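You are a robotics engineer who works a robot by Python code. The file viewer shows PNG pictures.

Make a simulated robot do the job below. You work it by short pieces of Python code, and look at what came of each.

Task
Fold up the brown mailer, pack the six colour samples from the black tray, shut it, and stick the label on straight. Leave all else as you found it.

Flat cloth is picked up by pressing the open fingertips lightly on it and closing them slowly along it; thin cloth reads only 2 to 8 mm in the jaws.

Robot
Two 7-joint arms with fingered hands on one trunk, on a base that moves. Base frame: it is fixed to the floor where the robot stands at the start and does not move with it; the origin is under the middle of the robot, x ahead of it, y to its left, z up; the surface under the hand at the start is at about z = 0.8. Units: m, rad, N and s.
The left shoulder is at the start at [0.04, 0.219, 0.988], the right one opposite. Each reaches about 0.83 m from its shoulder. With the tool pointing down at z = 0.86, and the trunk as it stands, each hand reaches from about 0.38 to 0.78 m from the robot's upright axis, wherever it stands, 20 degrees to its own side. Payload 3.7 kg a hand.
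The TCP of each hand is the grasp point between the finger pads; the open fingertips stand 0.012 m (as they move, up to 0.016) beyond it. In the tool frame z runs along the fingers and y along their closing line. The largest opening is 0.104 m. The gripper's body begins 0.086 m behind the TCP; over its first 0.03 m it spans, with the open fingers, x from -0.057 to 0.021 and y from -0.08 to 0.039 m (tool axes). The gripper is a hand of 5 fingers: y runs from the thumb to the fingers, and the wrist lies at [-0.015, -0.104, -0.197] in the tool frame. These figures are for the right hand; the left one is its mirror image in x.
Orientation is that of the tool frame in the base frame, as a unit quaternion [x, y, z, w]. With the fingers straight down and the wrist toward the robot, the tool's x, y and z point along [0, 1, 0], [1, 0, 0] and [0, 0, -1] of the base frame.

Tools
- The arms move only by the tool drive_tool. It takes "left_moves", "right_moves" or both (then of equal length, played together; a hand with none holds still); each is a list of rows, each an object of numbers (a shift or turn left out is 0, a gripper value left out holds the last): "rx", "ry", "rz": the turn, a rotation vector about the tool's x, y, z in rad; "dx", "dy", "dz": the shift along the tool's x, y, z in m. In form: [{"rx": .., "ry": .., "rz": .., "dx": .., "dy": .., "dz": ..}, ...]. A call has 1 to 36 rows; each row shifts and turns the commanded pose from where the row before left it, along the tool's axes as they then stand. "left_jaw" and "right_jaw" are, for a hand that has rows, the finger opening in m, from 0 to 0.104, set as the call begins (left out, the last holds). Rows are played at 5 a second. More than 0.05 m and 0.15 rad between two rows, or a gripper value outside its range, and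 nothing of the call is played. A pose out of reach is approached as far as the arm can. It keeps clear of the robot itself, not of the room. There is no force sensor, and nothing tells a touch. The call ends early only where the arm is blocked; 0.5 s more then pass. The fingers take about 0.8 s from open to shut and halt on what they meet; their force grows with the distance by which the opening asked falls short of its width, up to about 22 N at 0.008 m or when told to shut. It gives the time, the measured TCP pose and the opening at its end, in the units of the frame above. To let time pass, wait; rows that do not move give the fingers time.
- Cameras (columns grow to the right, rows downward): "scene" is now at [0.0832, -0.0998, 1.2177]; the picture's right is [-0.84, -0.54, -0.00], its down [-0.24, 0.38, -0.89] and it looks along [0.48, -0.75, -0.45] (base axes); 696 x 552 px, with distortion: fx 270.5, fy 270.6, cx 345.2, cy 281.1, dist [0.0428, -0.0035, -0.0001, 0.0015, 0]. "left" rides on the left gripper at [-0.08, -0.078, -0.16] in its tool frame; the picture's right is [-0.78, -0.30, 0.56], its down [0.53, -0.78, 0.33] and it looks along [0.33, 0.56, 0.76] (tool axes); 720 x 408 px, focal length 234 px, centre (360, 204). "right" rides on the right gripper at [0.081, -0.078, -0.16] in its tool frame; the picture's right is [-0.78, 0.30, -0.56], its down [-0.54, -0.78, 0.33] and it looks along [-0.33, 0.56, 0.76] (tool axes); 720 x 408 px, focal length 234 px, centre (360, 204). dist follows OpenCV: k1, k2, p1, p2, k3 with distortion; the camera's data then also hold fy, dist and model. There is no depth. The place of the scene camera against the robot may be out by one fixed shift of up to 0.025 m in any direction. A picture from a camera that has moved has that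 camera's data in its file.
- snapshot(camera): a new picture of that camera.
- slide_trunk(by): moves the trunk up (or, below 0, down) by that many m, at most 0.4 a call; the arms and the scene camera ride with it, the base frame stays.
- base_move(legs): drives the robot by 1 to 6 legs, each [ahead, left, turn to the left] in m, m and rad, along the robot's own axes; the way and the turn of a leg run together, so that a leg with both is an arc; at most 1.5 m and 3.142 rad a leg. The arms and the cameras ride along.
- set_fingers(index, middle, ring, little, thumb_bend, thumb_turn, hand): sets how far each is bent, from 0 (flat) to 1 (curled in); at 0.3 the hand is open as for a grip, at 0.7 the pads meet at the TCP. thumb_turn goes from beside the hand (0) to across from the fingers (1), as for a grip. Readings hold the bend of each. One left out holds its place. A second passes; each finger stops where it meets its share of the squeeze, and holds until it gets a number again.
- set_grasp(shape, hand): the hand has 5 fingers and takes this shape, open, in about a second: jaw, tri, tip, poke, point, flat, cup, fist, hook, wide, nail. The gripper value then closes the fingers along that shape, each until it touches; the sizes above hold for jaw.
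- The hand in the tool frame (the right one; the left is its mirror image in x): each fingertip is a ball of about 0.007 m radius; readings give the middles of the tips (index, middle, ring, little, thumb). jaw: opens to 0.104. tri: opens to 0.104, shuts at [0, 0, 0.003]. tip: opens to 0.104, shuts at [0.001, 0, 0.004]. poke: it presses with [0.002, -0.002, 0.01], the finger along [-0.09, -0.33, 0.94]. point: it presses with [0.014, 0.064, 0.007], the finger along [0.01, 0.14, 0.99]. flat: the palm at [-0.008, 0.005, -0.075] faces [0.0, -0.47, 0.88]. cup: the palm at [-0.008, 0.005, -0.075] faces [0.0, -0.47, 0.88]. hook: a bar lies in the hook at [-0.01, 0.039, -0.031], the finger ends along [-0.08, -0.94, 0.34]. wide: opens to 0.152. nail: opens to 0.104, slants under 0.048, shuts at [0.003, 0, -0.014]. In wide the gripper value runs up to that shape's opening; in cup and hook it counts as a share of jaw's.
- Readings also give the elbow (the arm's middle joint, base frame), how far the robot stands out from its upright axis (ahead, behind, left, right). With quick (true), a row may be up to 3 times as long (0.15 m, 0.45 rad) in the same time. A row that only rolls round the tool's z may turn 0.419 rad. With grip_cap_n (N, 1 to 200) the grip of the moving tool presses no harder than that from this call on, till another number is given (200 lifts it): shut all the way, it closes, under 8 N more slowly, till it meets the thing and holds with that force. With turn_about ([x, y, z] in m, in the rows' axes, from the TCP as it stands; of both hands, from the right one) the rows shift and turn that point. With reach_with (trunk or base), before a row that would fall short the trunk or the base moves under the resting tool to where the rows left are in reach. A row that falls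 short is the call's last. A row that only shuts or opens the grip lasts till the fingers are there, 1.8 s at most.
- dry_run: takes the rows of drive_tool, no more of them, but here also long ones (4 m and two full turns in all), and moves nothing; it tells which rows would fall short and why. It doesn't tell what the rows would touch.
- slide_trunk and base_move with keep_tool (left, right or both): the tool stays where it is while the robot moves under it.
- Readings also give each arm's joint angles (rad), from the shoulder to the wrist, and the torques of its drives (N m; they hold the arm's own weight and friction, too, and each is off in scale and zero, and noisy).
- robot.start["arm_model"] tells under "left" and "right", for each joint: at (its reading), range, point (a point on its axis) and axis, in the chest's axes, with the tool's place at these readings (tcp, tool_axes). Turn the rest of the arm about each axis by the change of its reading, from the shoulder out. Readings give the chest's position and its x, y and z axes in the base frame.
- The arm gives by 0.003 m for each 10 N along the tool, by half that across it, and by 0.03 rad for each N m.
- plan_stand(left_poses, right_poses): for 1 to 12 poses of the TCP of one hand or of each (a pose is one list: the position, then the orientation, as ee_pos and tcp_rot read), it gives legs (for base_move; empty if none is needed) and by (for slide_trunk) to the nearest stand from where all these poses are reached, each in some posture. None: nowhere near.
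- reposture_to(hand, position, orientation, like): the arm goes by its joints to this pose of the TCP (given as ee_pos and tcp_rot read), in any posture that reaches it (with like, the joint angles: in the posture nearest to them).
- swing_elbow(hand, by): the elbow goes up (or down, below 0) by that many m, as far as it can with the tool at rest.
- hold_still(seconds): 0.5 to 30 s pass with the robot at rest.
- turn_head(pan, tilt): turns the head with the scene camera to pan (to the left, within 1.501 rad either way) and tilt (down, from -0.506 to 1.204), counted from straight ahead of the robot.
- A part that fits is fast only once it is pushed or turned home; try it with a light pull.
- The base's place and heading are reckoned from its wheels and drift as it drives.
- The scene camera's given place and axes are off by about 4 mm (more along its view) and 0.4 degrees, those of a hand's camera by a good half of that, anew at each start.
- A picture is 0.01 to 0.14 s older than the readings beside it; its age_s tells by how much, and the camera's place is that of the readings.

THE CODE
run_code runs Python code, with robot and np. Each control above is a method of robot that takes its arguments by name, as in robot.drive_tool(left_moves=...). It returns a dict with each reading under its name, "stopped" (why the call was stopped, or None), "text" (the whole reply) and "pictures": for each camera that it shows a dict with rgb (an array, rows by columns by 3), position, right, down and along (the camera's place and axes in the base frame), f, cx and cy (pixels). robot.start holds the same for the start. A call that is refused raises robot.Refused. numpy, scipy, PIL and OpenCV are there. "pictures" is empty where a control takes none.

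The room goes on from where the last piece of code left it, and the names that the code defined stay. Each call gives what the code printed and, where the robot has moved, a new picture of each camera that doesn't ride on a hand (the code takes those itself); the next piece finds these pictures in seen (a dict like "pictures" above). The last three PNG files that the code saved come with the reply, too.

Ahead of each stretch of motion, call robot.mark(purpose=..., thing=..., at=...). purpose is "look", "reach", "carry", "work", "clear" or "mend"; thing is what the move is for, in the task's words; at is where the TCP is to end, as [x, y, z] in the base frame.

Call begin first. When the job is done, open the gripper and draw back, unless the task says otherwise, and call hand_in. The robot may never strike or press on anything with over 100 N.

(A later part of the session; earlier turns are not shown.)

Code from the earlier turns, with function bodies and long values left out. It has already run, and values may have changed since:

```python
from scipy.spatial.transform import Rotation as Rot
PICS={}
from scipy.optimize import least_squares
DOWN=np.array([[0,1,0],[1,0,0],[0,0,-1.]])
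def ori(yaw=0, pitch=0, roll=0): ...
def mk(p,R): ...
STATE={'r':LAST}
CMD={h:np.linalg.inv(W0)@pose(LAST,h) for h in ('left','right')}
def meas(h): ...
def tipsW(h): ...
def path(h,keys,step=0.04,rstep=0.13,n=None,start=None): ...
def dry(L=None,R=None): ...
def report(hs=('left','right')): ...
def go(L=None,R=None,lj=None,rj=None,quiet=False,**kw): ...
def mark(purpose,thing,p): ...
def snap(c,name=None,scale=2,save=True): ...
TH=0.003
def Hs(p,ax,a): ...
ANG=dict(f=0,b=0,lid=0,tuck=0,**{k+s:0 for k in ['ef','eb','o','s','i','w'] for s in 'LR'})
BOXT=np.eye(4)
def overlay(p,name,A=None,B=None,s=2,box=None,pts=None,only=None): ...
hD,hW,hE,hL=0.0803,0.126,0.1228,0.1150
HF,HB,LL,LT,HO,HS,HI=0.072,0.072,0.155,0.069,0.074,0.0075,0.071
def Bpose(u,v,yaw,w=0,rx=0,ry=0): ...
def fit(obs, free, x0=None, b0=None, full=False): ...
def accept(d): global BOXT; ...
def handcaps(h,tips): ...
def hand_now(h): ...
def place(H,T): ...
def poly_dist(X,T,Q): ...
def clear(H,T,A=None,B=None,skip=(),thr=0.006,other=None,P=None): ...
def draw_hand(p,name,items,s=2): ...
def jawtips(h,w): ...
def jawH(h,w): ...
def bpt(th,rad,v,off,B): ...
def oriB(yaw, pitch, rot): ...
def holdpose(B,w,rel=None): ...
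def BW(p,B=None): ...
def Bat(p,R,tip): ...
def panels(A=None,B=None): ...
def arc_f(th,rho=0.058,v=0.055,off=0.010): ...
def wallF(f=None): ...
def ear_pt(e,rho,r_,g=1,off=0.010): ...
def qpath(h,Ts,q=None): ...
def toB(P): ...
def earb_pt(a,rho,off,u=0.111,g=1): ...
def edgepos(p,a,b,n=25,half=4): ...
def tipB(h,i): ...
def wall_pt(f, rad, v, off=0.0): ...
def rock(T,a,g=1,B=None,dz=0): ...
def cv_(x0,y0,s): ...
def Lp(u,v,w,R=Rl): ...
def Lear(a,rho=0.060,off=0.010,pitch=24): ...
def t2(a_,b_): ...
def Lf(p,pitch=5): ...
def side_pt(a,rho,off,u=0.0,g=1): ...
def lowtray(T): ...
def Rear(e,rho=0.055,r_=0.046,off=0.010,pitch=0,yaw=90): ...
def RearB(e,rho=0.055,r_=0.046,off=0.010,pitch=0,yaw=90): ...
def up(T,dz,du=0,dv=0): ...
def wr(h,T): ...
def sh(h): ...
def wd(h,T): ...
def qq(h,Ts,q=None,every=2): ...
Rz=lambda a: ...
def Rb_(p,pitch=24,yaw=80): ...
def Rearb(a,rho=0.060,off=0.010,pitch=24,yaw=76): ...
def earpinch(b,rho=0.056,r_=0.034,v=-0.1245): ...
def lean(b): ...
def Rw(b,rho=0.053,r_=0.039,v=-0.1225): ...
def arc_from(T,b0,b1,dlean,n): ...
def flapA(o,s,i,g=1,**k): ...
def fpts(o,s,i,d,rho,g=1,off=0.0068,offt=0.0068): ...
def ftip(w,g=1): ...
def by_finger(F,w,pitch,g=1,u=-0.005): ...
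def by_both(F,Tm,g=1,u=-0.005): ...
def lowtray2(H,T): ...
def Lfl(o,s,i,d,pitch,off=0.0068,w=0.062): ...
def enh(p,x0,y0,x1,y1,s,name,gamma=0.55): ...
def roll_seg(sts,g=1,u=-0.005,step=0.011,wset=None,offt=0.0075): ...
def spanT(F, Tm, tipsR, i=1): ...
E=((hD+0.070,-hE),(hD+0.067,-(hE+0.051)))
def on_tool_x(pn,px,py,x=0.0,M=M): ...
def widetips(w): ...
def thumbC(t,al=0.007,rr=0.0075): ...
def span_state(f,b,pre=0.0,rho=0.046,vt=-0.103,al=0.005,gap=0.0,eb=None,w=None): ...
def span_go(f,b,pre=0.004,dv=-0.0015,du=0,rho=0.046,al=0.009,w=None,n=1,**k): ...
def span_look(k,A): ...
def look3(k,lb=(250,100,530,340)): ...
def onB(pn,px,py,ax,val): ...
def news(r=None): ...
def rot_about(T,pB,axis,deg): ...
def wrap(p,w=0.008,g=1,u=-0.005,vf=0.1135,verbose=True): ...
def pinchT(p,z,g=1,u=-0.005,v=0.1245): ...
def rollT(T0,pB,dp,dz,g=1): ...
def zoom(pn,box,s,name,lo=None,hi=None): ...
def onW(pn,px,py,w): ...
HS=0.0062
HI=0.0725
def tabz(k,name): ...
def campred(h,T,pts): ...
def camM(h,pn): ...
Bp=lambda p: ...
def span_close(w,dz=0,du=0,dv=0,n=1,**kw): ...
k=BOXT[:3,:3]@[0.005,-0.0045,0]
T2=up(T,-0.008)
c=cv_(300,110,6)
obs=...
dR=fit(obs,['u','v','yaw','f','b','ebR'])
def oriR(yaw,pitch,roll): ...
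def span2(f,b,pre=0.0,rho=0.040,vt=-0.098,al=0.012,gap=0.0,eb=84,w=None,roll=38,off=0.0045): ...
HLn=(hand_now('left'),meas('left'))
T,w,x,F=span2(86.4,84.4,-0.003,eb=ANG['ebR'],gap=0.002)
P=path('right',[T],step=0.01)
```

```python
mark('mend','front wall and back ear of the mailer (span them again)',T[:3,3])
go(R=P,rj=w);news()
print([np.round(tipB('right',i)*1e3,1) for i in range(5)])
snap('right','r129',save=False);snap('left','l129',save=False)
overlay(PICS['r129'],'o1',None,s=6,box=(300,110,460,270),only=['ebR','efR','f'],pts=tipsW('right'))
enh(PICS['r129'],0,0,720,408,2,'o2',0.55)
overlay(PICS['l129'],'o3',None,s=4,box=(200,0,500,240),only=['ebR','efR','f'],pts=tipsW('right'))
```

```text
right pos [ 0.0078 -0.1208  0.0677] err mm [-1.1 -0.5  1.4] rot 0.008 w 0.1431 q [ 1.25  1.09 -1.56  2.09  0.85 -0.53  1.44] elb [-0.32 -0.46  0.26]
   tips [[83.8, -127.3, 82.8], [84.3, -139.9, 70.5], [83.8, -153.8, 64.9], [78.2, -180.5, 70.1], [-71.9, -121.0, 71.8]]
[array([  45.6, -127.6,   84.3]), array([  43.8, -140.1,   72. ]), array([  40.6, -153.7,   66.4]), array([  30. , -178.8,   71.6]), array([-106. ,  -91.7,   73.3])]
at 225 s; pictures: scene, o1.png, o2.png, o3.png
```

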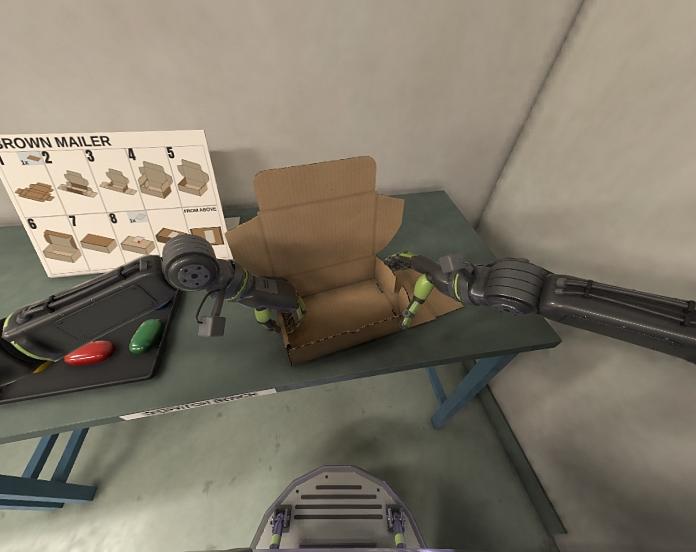

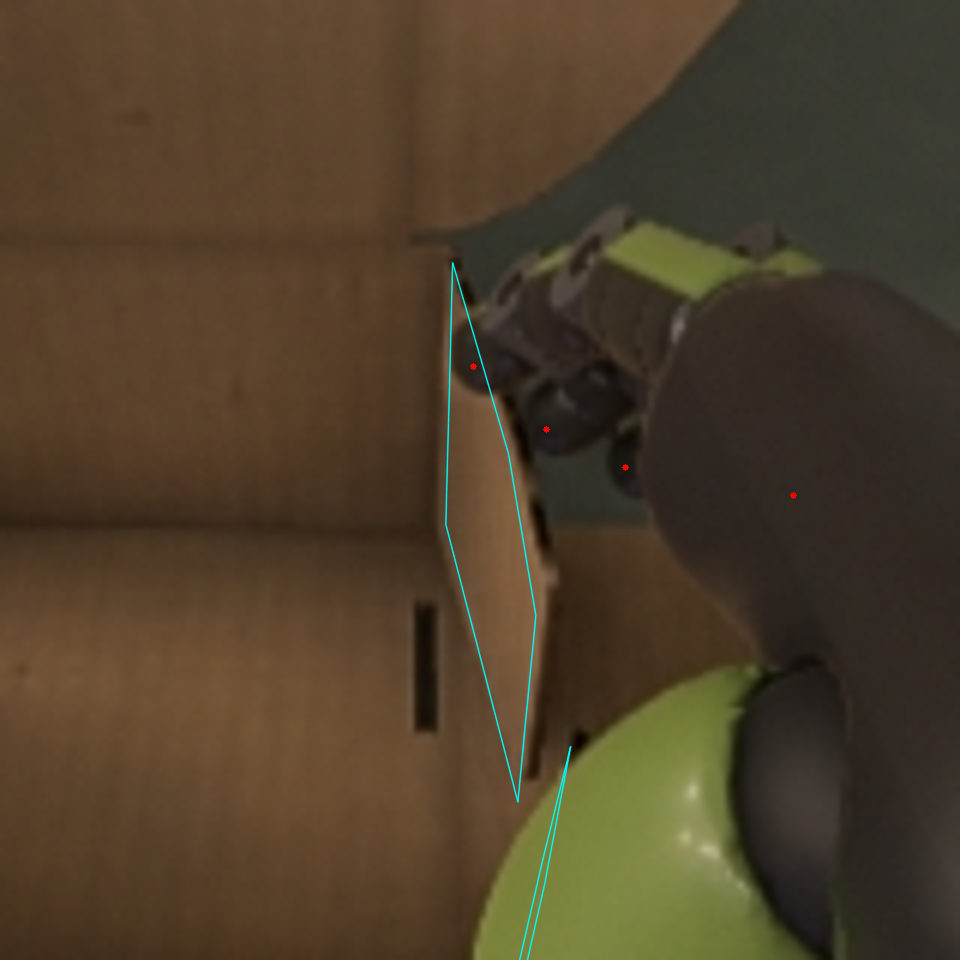

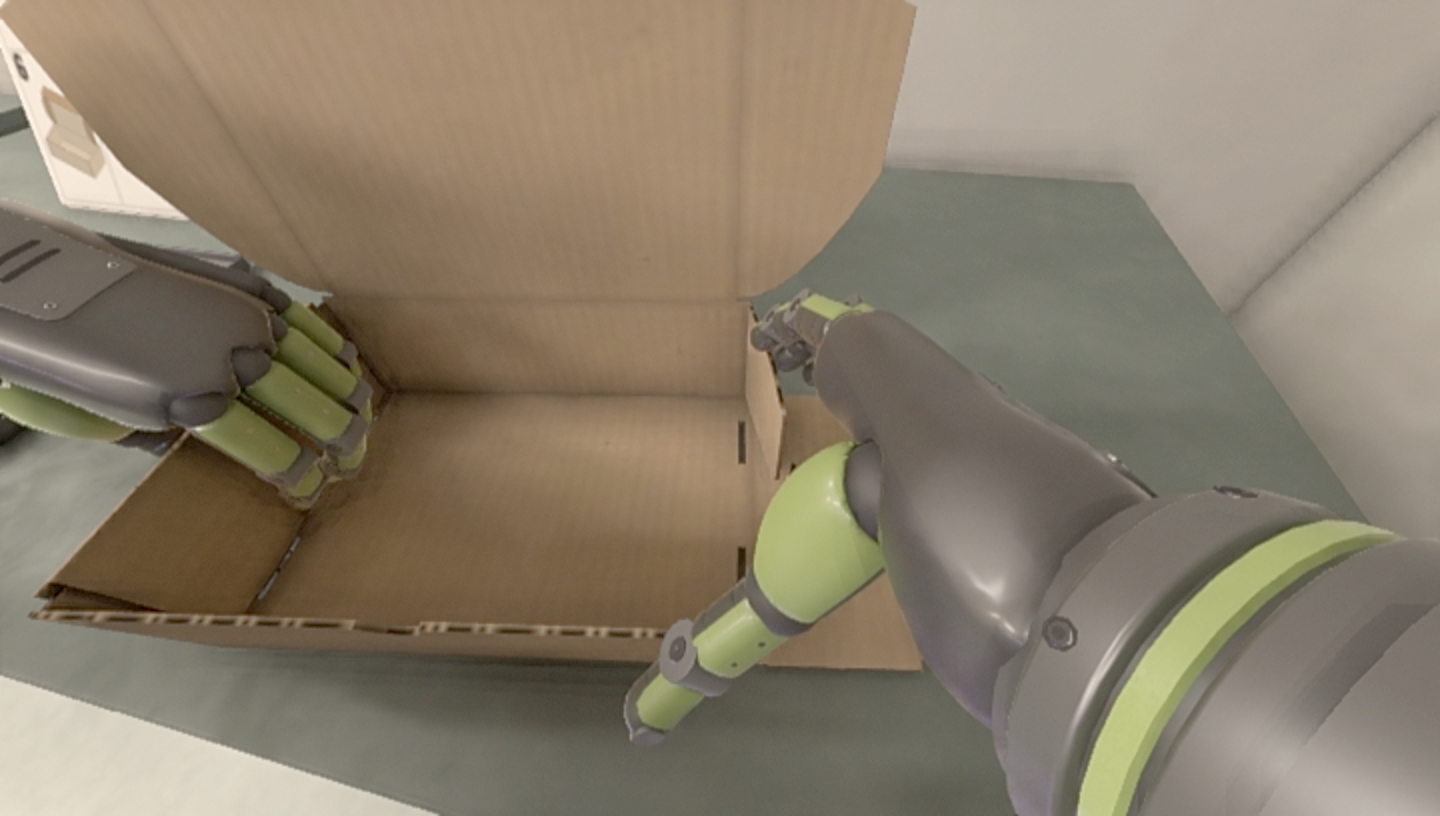

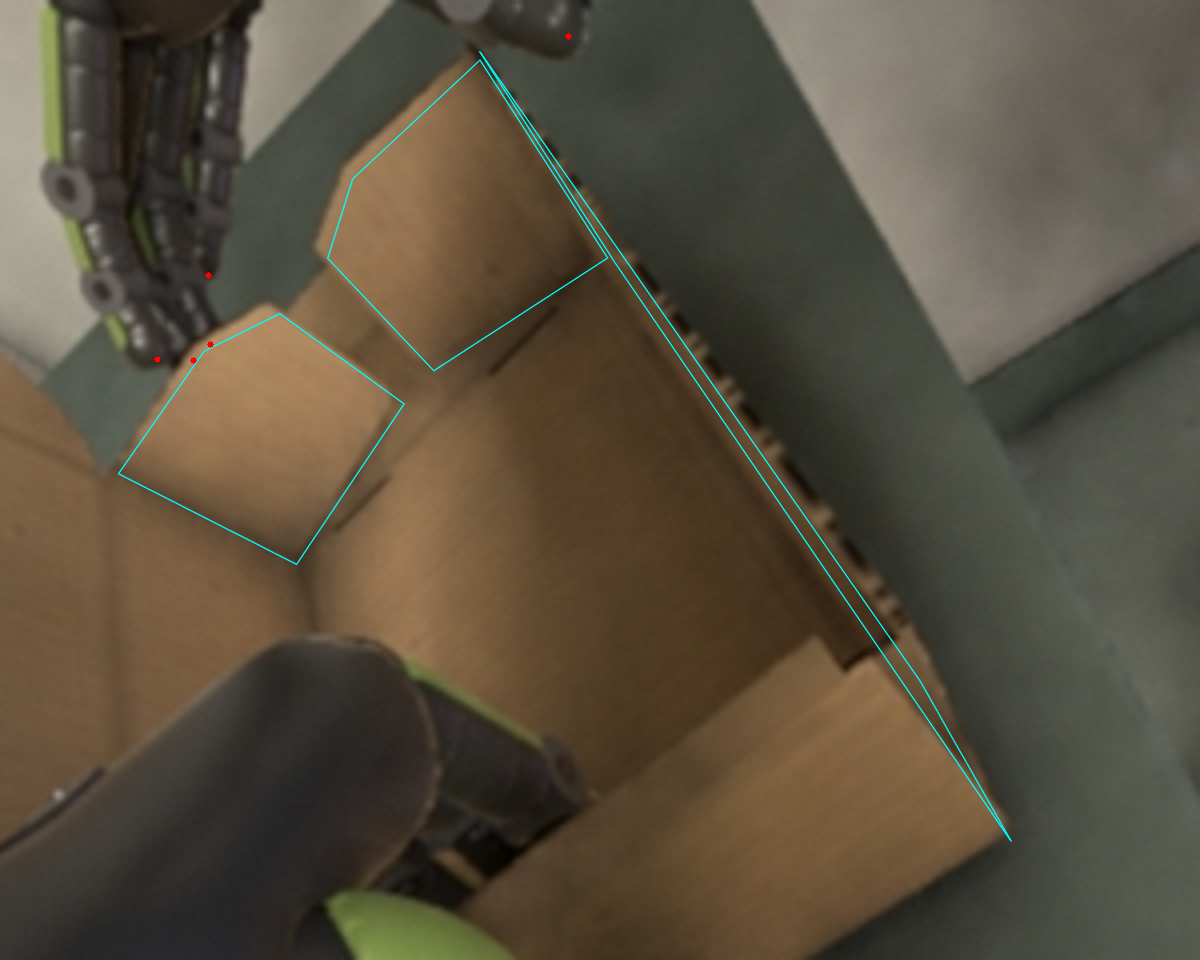

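```python
def tabv(k,name,box=(0,250,180,320),s=7):
    snap('right','r%d'%k,save=False);zoom('r%d'%k,box,s,name)
zoom('r129',(0,250,180,320),7,'o1')
span_close(0.139,dz=-0.009,du=0.003,dv=0.001,n=2)
span_close(0.126,dz=0.0,du=0.001,n=2)
snap('right','r130',save=False);snap('left','l130',save=False)
enh(PICS['r130'],0,0,720,408,2,'o2',0.55)
overlay(PICS['l130'],'o3',None,s=4,box=(200,0,500,240),only=['ebR','efR','f'],pts=tipsW('right'))
```

```text
w 0.139 0.1395 err [-1.5 -1.5  4.4] mid [  43.8 -138.3   65.5] th [-100.3  -91.3   66.2]
    [[7.2, 75.0, -9.1], [-11.1, 74.9, -6.5], [-27.0, 73.7, -8.1], [-44.1, 70.1, -29.1], [1.0, -76.2, -8.4]]
w 0.126 0.1313 err [-1.6 -1.5  4.3] mid [  41.9 -136.2   62.9] th [-95.5 -91.   63.4]
    [[8.0, 74.3, -6.7], [-11.9, 71.5, -3.6], [-27.4, 68.1, -5.1], [-42.7, 65.1, -25.0], [0.6, -72.6, -5.5]]
at 227 s; pictures: scene, o1.png, o2.png, o3.png
```

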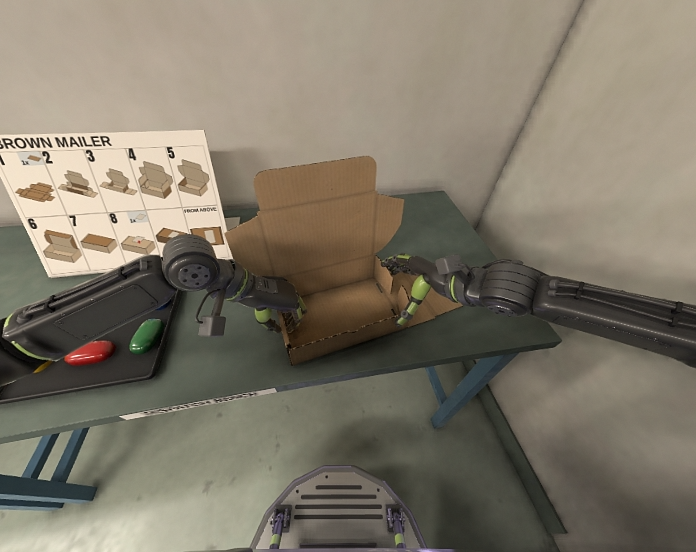

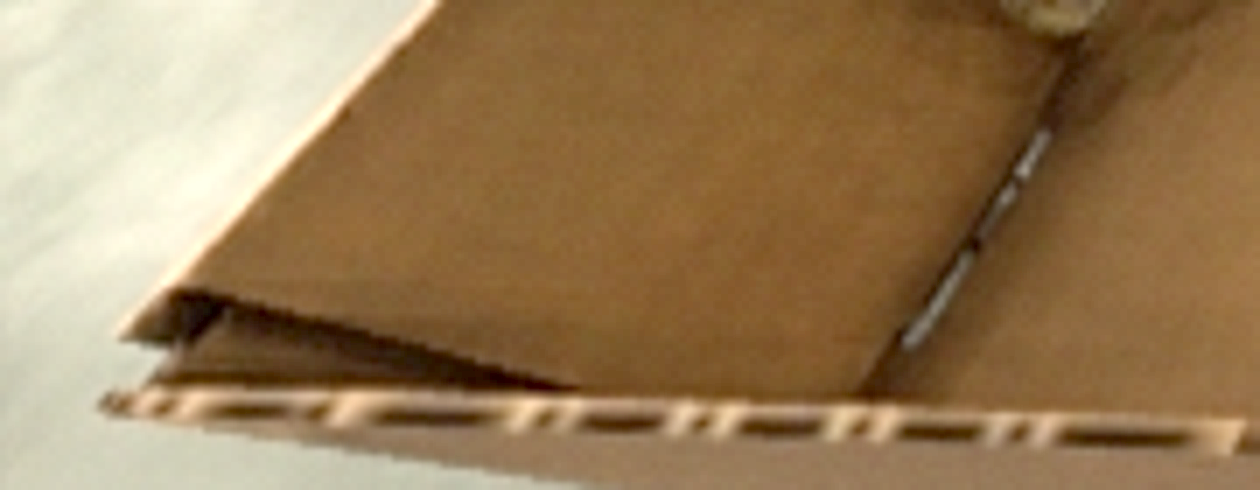

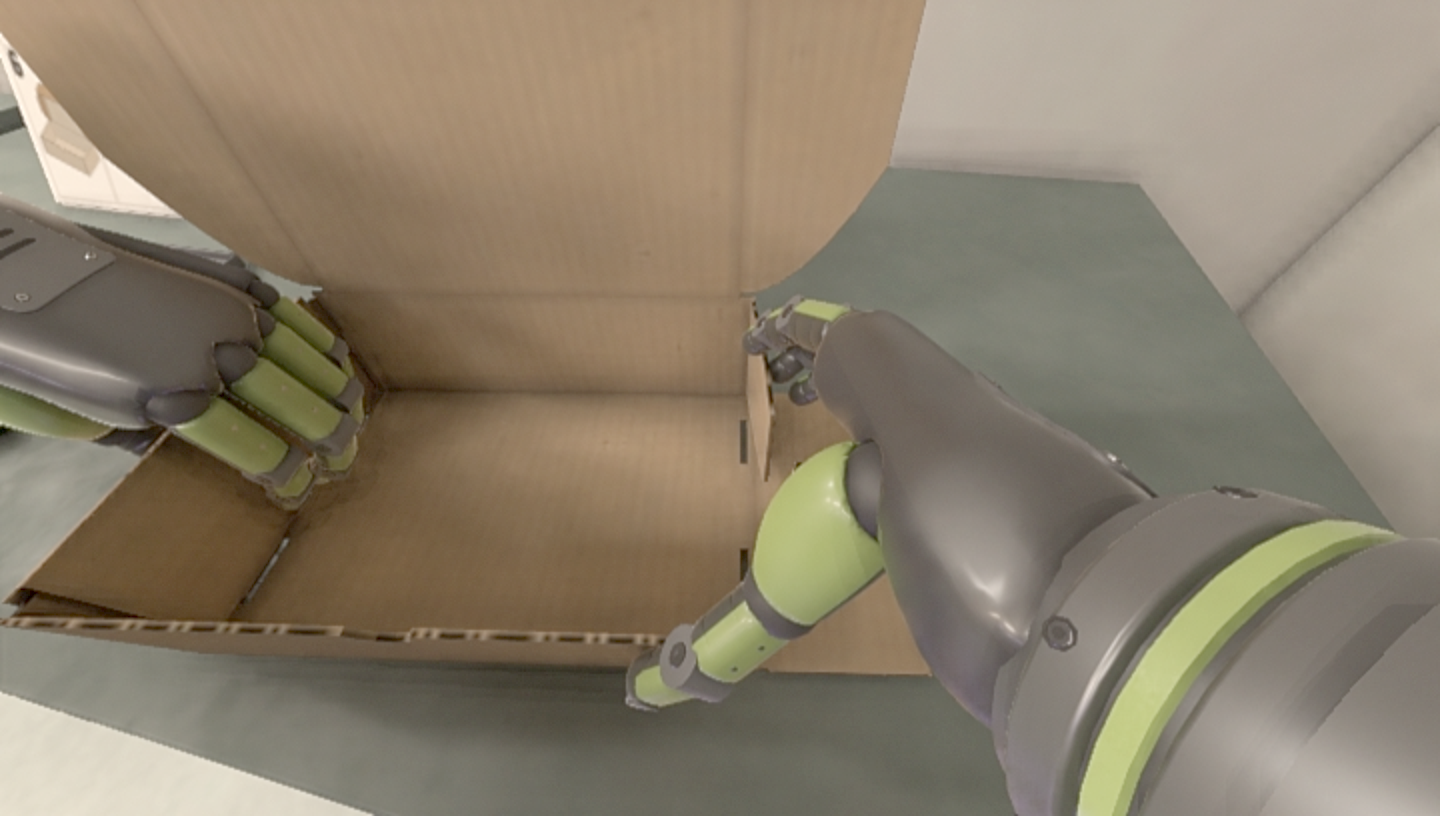

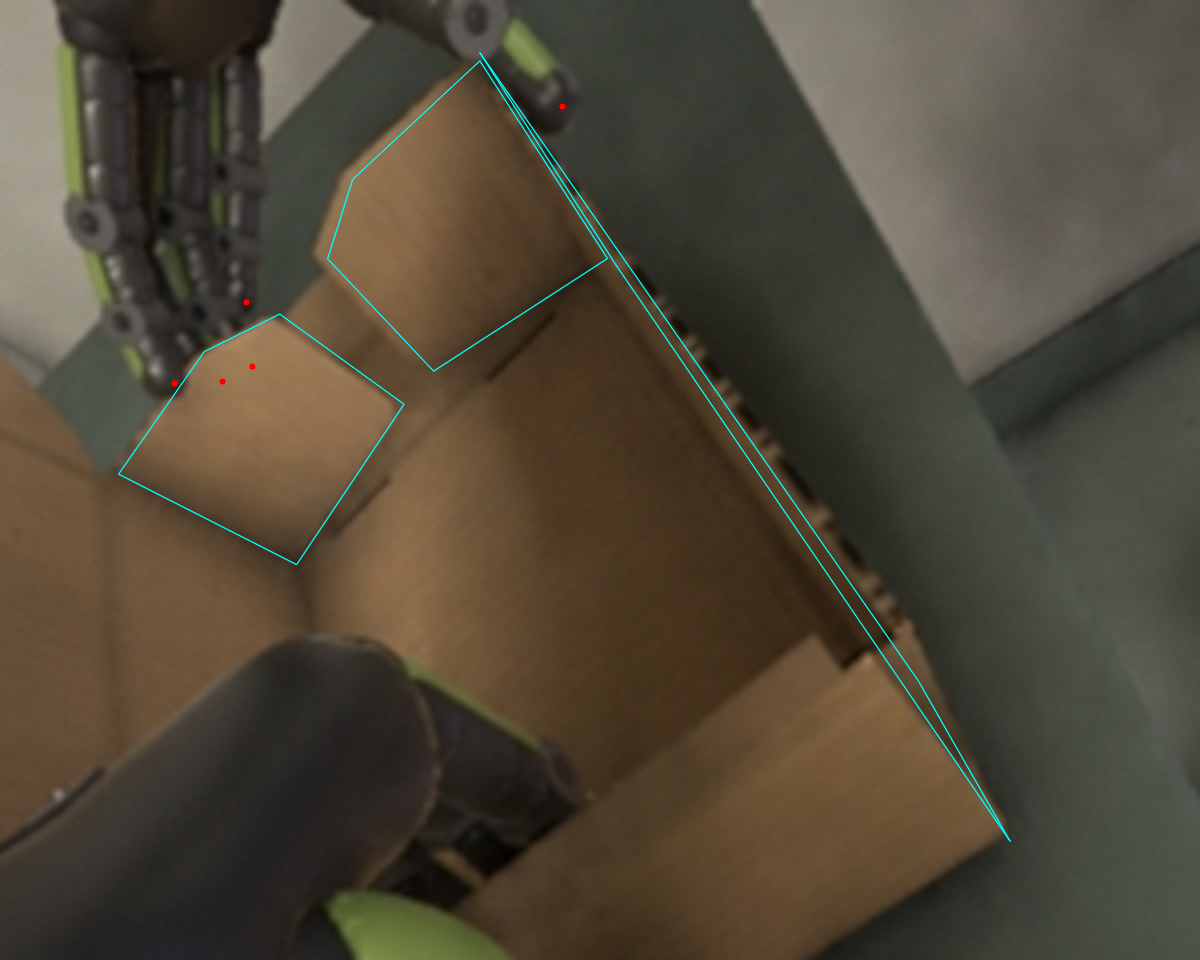

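```python
zoom('r130',(0,250,180,335),7,'o1')
obs=[('r130','base',(0.0585,-0.1203,TH),743,420),('r130','base',(0.0265,-0.1203,TH),744,463),('r130','base',(-0.0265,-0.1203,TH),745,549),
('r130','base',(-0.0265,0.1203,TH),287,538),('r130','base',(-0.0585,0.1203,TH),247,600),
('r130','f',(-hD-HF,hE),5,623),('r130','f',((-hD-HF,-hE),(-hD-HF,hE)),640,640),('r130','f',(-hD,hE,0),207,653),
('r130','base',(hD,0.119,TH),386,389),('r130','lid',(hD+HB,-hL),741,295),('r130','lid',(hD+HB,hL),322,289),('r130','oR',(-hD,-(hW+HO),TH),0,0)][:-1]
dR=fit(obs,['u','v','yaw','w','rx','ry','f','b'])
dR2=fit(obs,['u','v','yaw','w','rx','f','b'])
report()
```

```text
{'u': 0.0166, 'v': -0.0113, 'yaw': 11.979, 'w': -0.0002, 'rx': 1.1071, 'ry': -1.0108, 'f': 86.0031, 'b': 86.3105} res [ 0.6 -1.2  0.2 -1.  -0.2 -0.2 -0.2 -0.6 -0.3 -0.1  0.6 -0.2  0.8 -1.
  1.9 -0.2 -2.2 -1.1  0.8  1.5  0.9]
{'u': 0.0171, 'v': -0.0113, 'yaw': 12.203, 'w': -0.0008, 'rx': 1.155, 'f': 84.8457, 'b': 86.6826} res [ 0.5 -0.9  0.2 -1.1  0.  -0.9  0.1 -0.6 -0.3 -0.3 -0.6 -0.3 -0.2 -1.3
  1.7  0.5 -1.2 -1.2  1.4  3.1  1.9]
left pos [-0.0165  0.1084  0.027 ] err mm [ 0.7  0.2 -1.5] rot 0.008 w 0.0172 q [ 0.93  0.84 -1.07  2.    1.33 -1.15 -0.24] elb [-0.15  0.47  0.18]
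   tips [[-19.5, 96.5, 24.5], [-2.7, 95.2, 22.8], [12.6, 99.8, 26.6], [28.1, 99.6, 37.9], [-18.4, 118.7, 27.2]]
right pos [ 0.011  -0.1201  0.0616] err mm [-1.6 -1.5  4.3] rot 0.012 w 0.1313 q [ 1.23  1.08 -1.56  2.07  0.82 -0.52  1.45] elb [-0.31 -0.45  0.26]
   tips [[84.6, -122.8, 76.3], [81.7, -136.4, 61.4], [78.0, -149.2, 52.8], [73.0, -173.3, 58.7], [-61.8, -118.2, 61.9]]
at 227 s; pictures: o1.png
```

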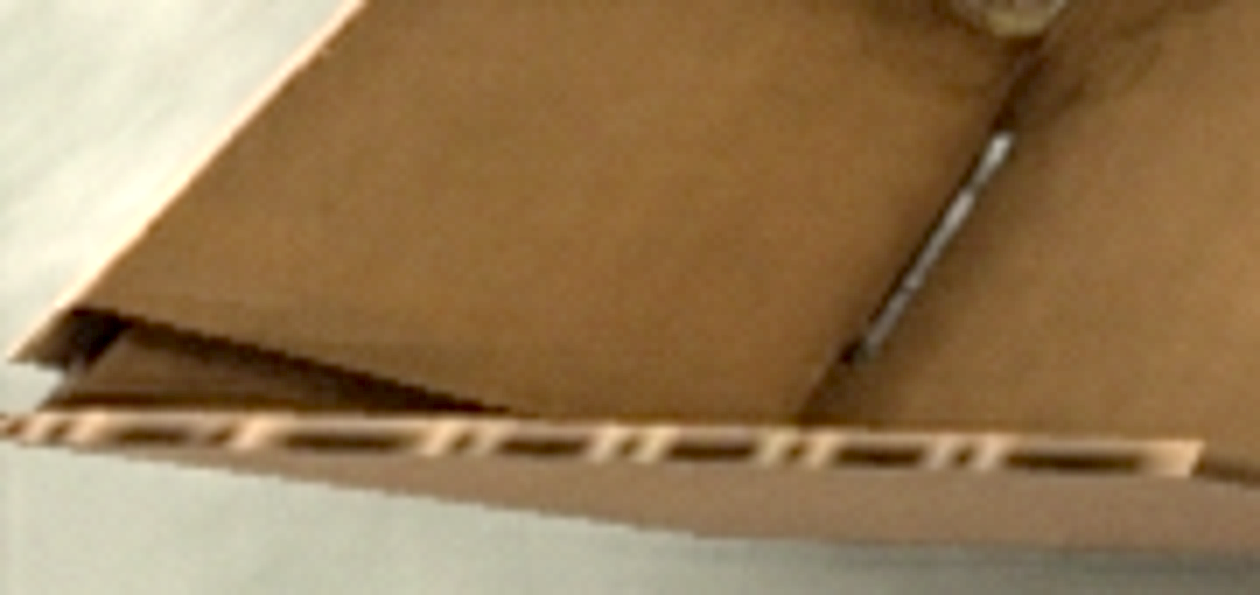

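```python
accept({'u':0.0168,'v':-0.0113,'yaw':12.0})
go(L=path('left',[up(CMD['left'],-0.003,0,-0.002)],n=2),lj=0.032,quiet=True)
span_close(0.120,dz=0.001,n=2);news();report(['left'])
snap('right','r131',save=False);snap('left','l131',save=False)
enh(PICS['r131'],0,0,720,408,2,'o2',0.55);zoom('r131',(0,250,180,335),7,'o1')
overlay(PICS['l131'],'o3',{'f':90,'b':90},s=4,box=(200,0,500,240),only=['ebR','efR','f'],pts=tipsW('right'))
```

```text
w 0.12 0.1178 err [-1.8 -2.6  6.2] mid [  32.  -132.5   63.7] th [-90.3 -89.3  61.7]
    [[8.2, 67.8, -1.8], [-11.0, 65.2, -0.1], [-27.9, 61.0, -1.6], [-42.3, 54.9, -18.4], [-0.4, -64.1, -0.4]]
left pos [-0.0177  0.1051  0.0251] err mm [-0.6 -1.1 -0.4] rot 0.007 w 0.0323 q [ 0.93  0.83 -1.08  2.01  1.32 -1.15 -0.24] elb [-0.15  0.46  0.19]
   tips [[-20.5, 81.8, 20.5], [-2.7, 84.8, 20.4], [12.8, 86.4, 23.4], [29.4, 87.7, 35.2], [-21.2, 128.8, 22.7]]
at 229 s; pictures: scene, o2.png, o1.png, o3.png
```

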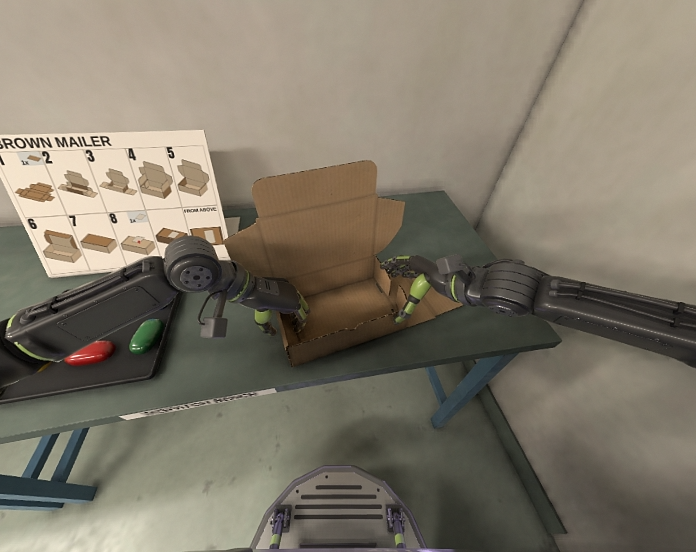

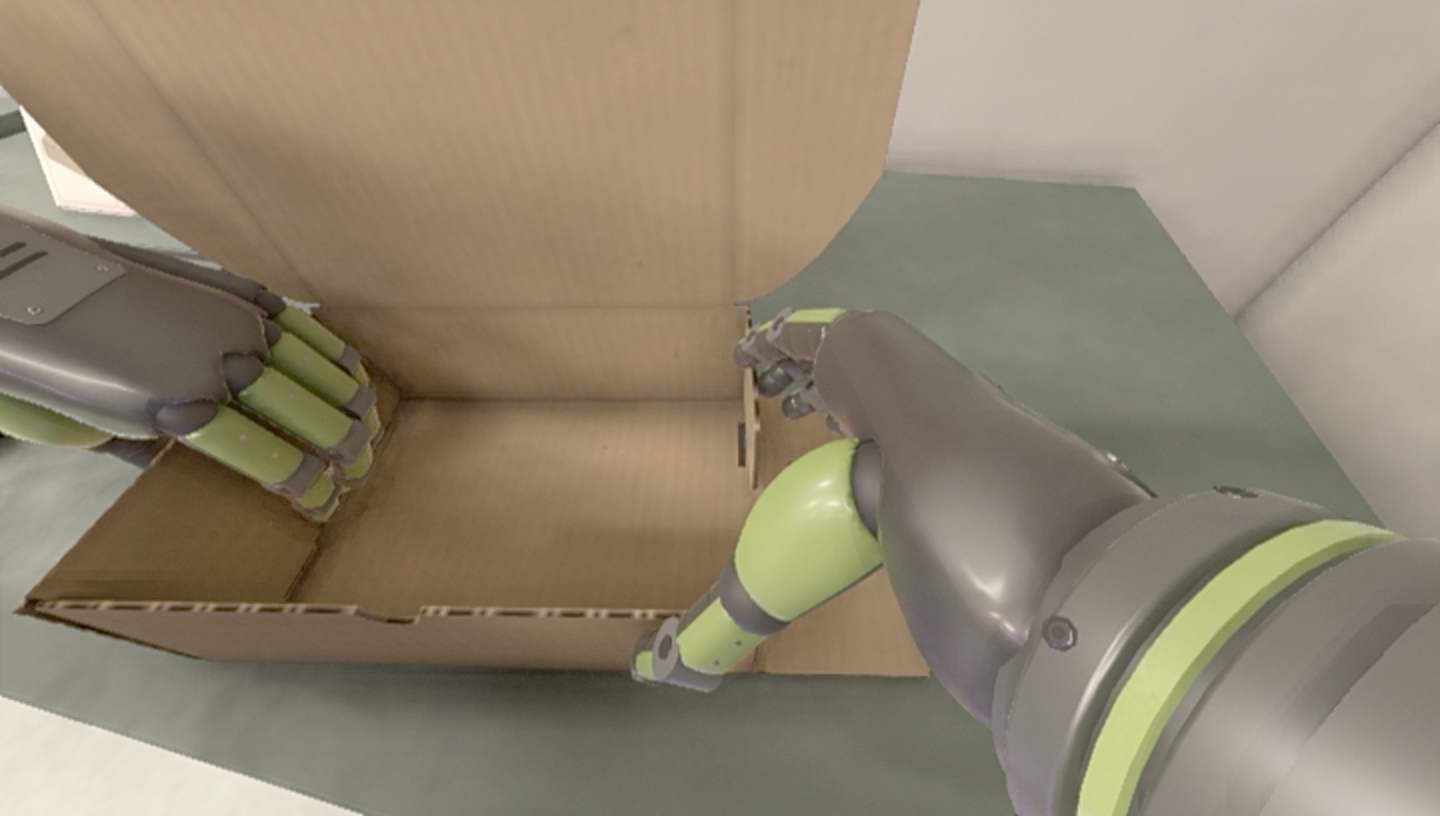

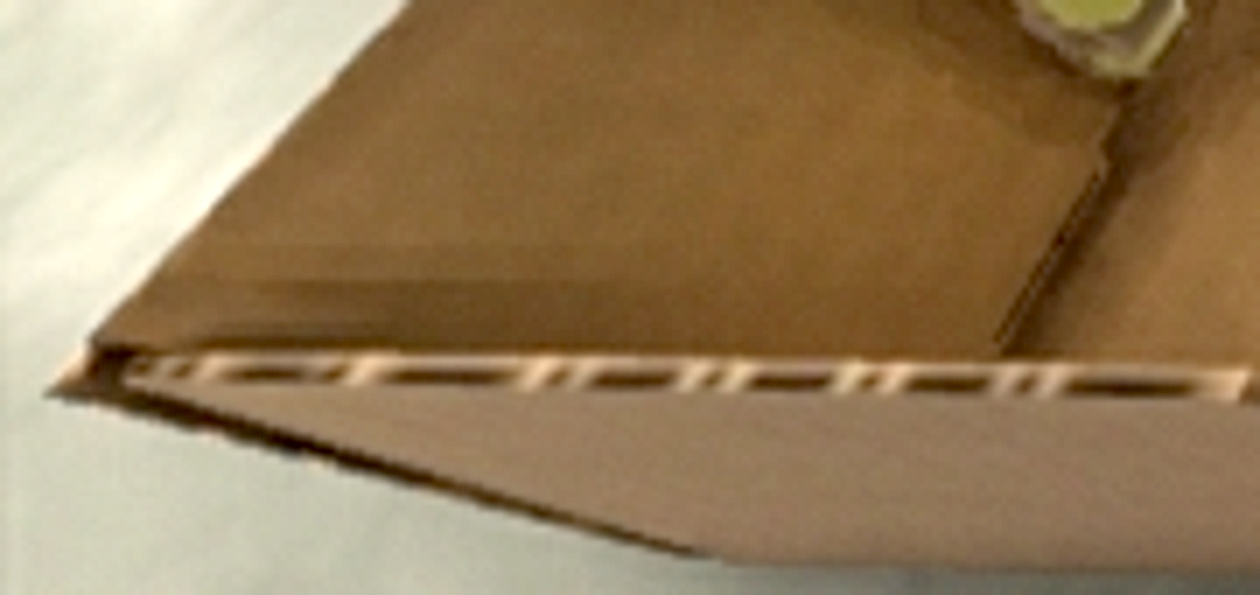

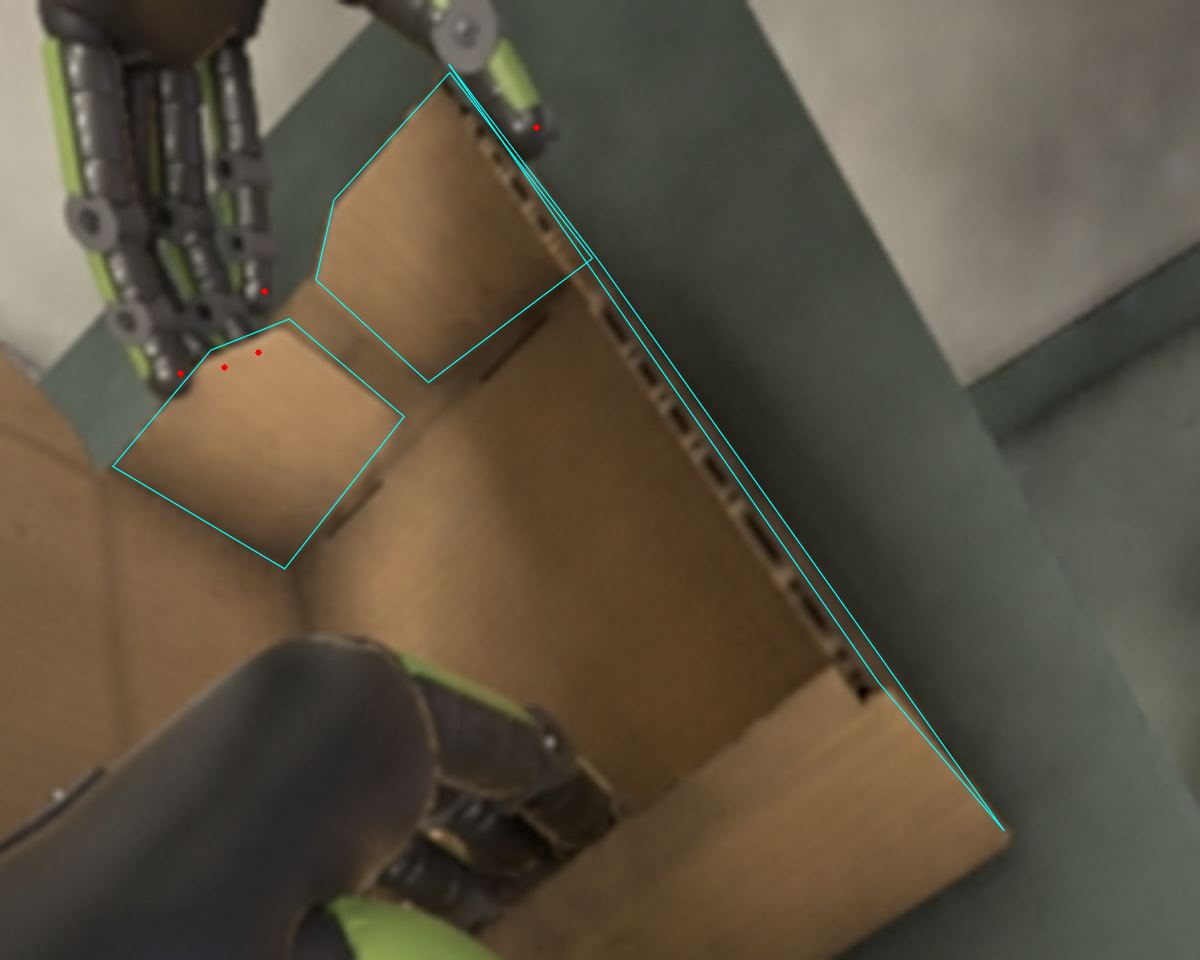

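```python
T=BOXT@mk([-0.008,0.1245,0.0265],ori(-90,-3))
mark('work','left inner wall of the mailer (press its tabs home)',T[:3,3])
go(L=[T,T,up(T,-0.002),up(T,-0.003)],R=[CMD['right']],lj=0.0,rj=0.115);news()
print([np.round(tipB('left',i)*1e3,1) for i in range(5)])
snap('right','r132',save=False);snap('left','l132',save=False)
enh(PICS['r132'],0,0,720,408,2,'o2',0.55);zoom('r132',(0,250,180,335),7,'o1')
overlay(PICS['l132'],'o3',{'f':90,'b':90},s=4,box=(200,0,500,240),only=['ebR','efR','f'],pts=tipsW('right'))
```

```text
left pos [-0.019   0.107   0.0213] err mm [-2.1 -1.8 -0.7] rot 0.01 w 0.0195 q [ 0.92  0.84 -1.08  2.02  1.29 -1.14 -0.18] elb [-0.15  0.47  0.19]
   tips [[-21.1, 88.9, 16.9], [-4.6, 92.5, 17.8], [12.6, 94.7, 22.1], [25.8, 97.0, 31.7], [-19.7, 111.1, 21.1]]
right pos [ 0.0125 -0.12    0.0613] err mm [-0.2 -1.5  3. ] rot 0.011 w 0.1155 q [ 1.23  1.08 -1.56  2.07  0.82 -0.52  1.45] elb [-0.31 -0.45  0.26]
   tips [[75.9, -118.8, 68.8], [78.7, -134.3, 57.2], [76.5, -147.9, 50.7], [71.6, -172.3, 56.4], [-52.7, -116.2, 57.8]]
[array([-16.2, 105.8,  18.4]), array([  0.7, 106. ,  19.3]), array([ 17.9, 104.5,  23.6]), array([ 31.4, 104.1,  33.2]), array([-10.2, 127.3,  22.6])]
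at 231 s; pictures: scene, o2.png, o1.png, o3.png
```

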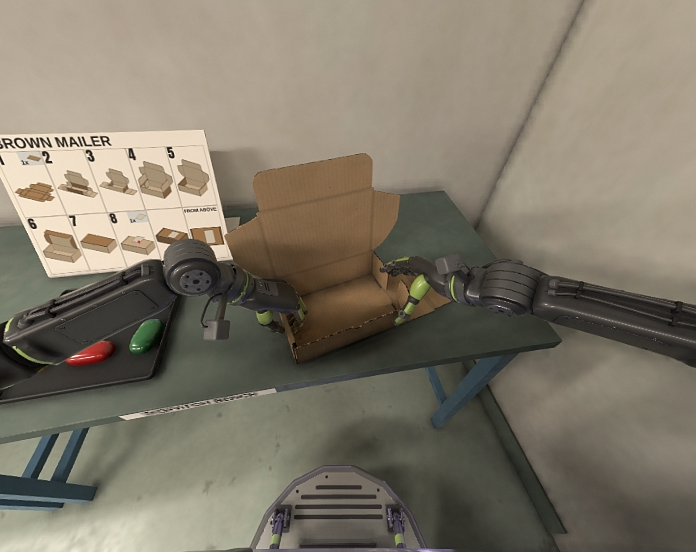

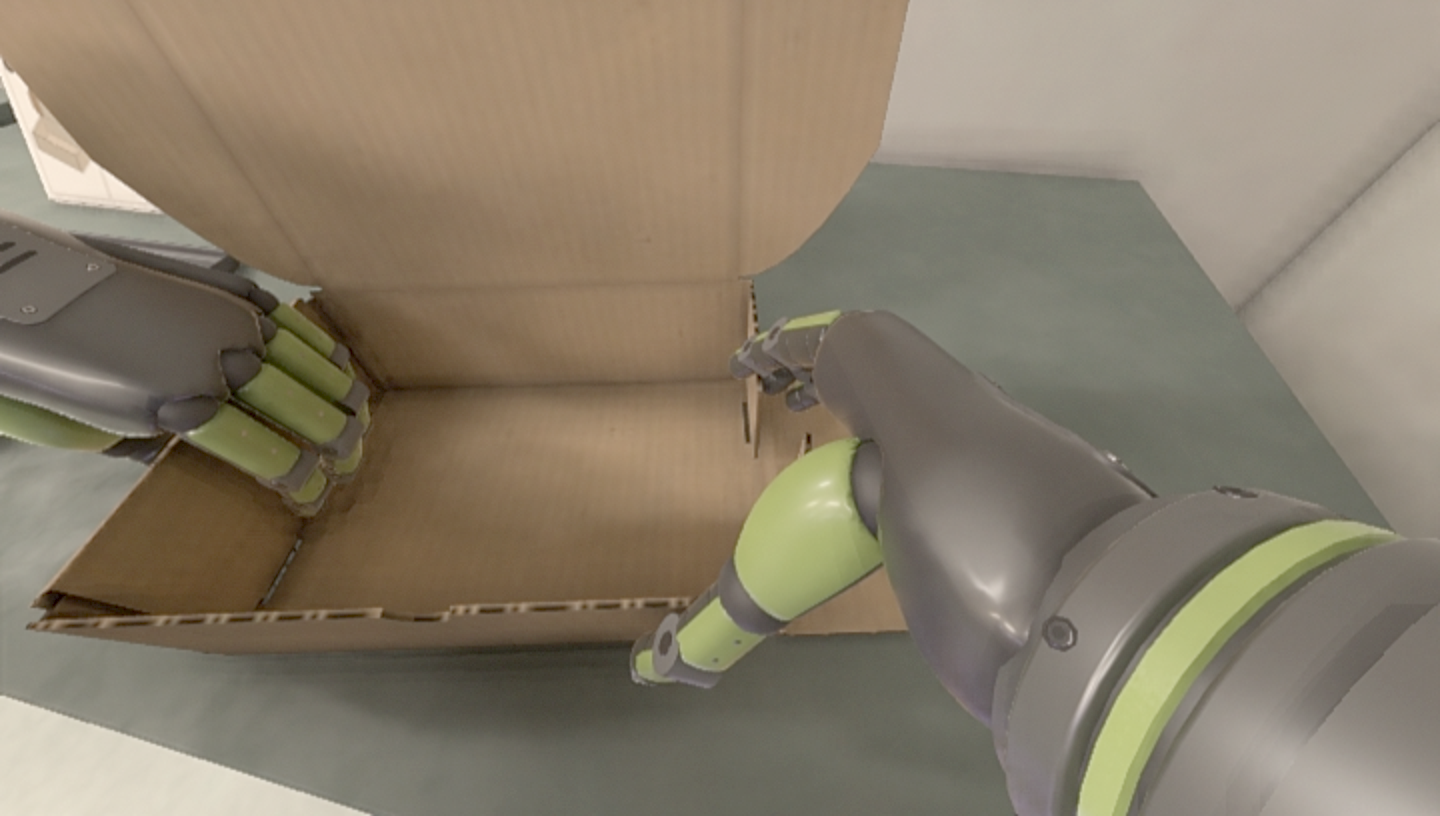

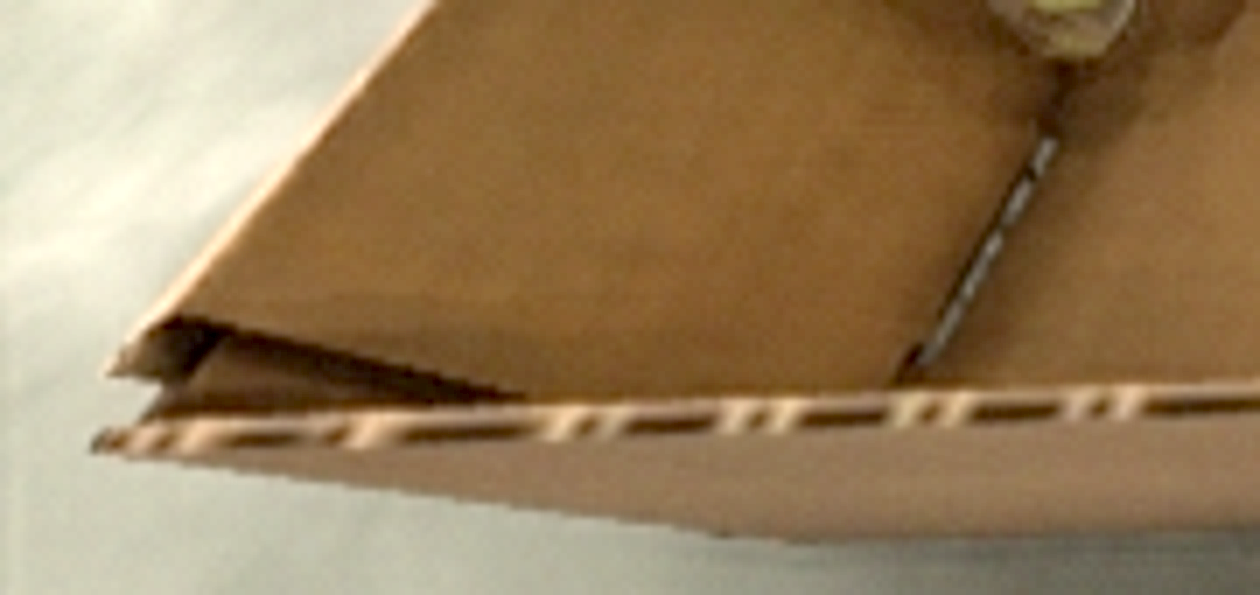

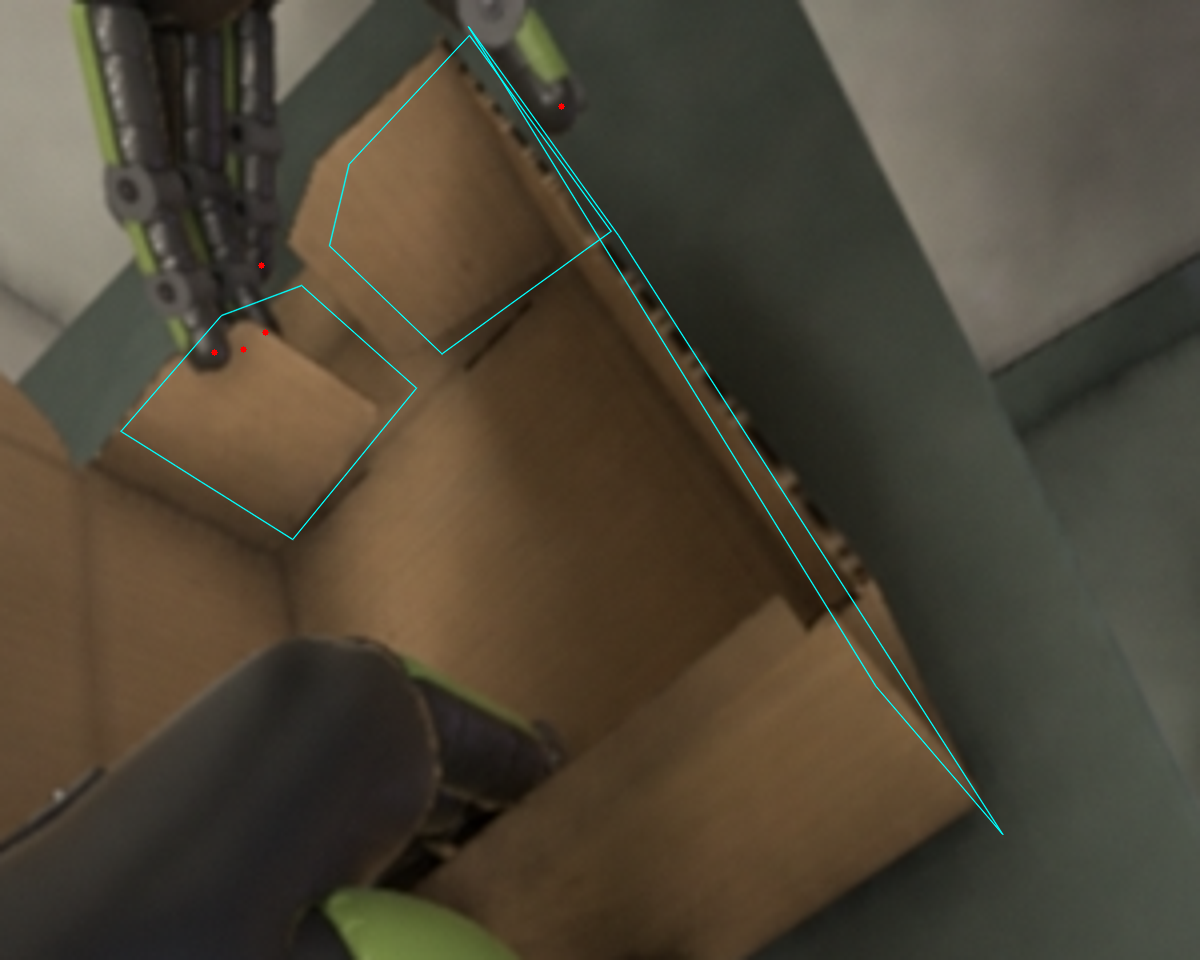

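```python
obs=[('r132','base',(0.0585,-0.1203,TH),744,402),('r132','base',(0.0265,-0.1203,TH),748,442),
('r132','base',(-0.0265,0.1203,TH),300,540),('r132','base',(-0.0585,0.1203,TH),263,604),
('r132','f',(-hD-HF,hE),31,627),('r132','f',((-hD-HF,-hE),(-hD-HF,hE)),670,603),('r132','f',(-hD,hE,0),222,654),('r132','f',((-hD,-hE,0),(-hD,hE,0)),620,637),
('r132','base',(hD,0.119,TH),387,388),('r132','lid',(hD+HB,-hL),738,278),('r132','lid',(hD+HB,hL),322,288)]
dR=fit(obs,['u','v','yaw','w','rx','f','b'])
c4=cv_(200,0,4)
obsL=[('l132','oL',(-hD,hW,0),*c4(978,803)),('l132','oL',((-hD,hW,0),(hD,hW,0)),*c4(760,950)),
('l132','base',(0.0265,-0.1203,TH),*c4(368,470)),('l132','base',(-0.0265,-0.1203,TH),*c4(467,369)),('l132','base',(-0.0585,-0.1203,TH),*c4(532,303))]
dL=fit(obsL,['u','v','yaw'])
accept({k:dR[k] for k in ('u','v','yaw','f','b')})
print([np.round(tipB('left',i)*1e3,1) for i in range(5)],[np.round(tipB('right',i)*1e3,1) for i in range(5)])
cz=cv_(0,250,7)
for n,p in (('apex',(180,318)),('outer',(108,375)),('top line',(440,0))):print(n,[onB('r132',*cz(*p),0,u).round(4) for u in (-0.077,)],onB('r132',*cz(*p),1,0.121).round(4))
```

```text
{'u': 0.0258, 'v': -0.0137, 'yaw': 15.6866, 'w': -0.0012, 'rx': 1.3062, 'f': 84.3898, 'b': 85.5896} res [ 0.3 -1.1  0.2 -1.  -1.2 -1.3 -0.5 -1.8 -0.5  0.1 -0.7  1.3  2.   1.8
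 -0.9 -0.9 -0.8  1.1  2.2  1.4]
{'u': 0.0248, 'v': -0.0183, 'yaw': 15.3321} res [ 0.5  0.5  0.4 -0.7 -0.5 -0.8 -0.7 -1.  -0.8]
[array([-17.3, 111.3,  18.4]), array([ -0.5, 110.4,  19.3]), array([ 16.6, 107.9,  23.6]), array([ 30. , 106.5,  33.2]), array([-10. , 132.4,  22.6])] [array([  19.8, -114.8,   70.3]), array([  18.3, -130.5,   58.7]), array([  12.6, -142.9,   52.2]), array([   1.3, -165.2,   57.9]), array([-103.3,  -77.5,   59.3])]
apex [array([-0.077 ,  0.125 ,  0.0772])] [-0.0781  0.121   0.0799]
outer [array([-0.077 ,  0.1484,  0.0629])] [-0.0837  0.121   0.0814]
top line [array([-0.077 ,  0.0441,  0.1329])] [-0.0448  0.121   0.0808]
at 231 s; pictures: none, as the robot has not moved
```

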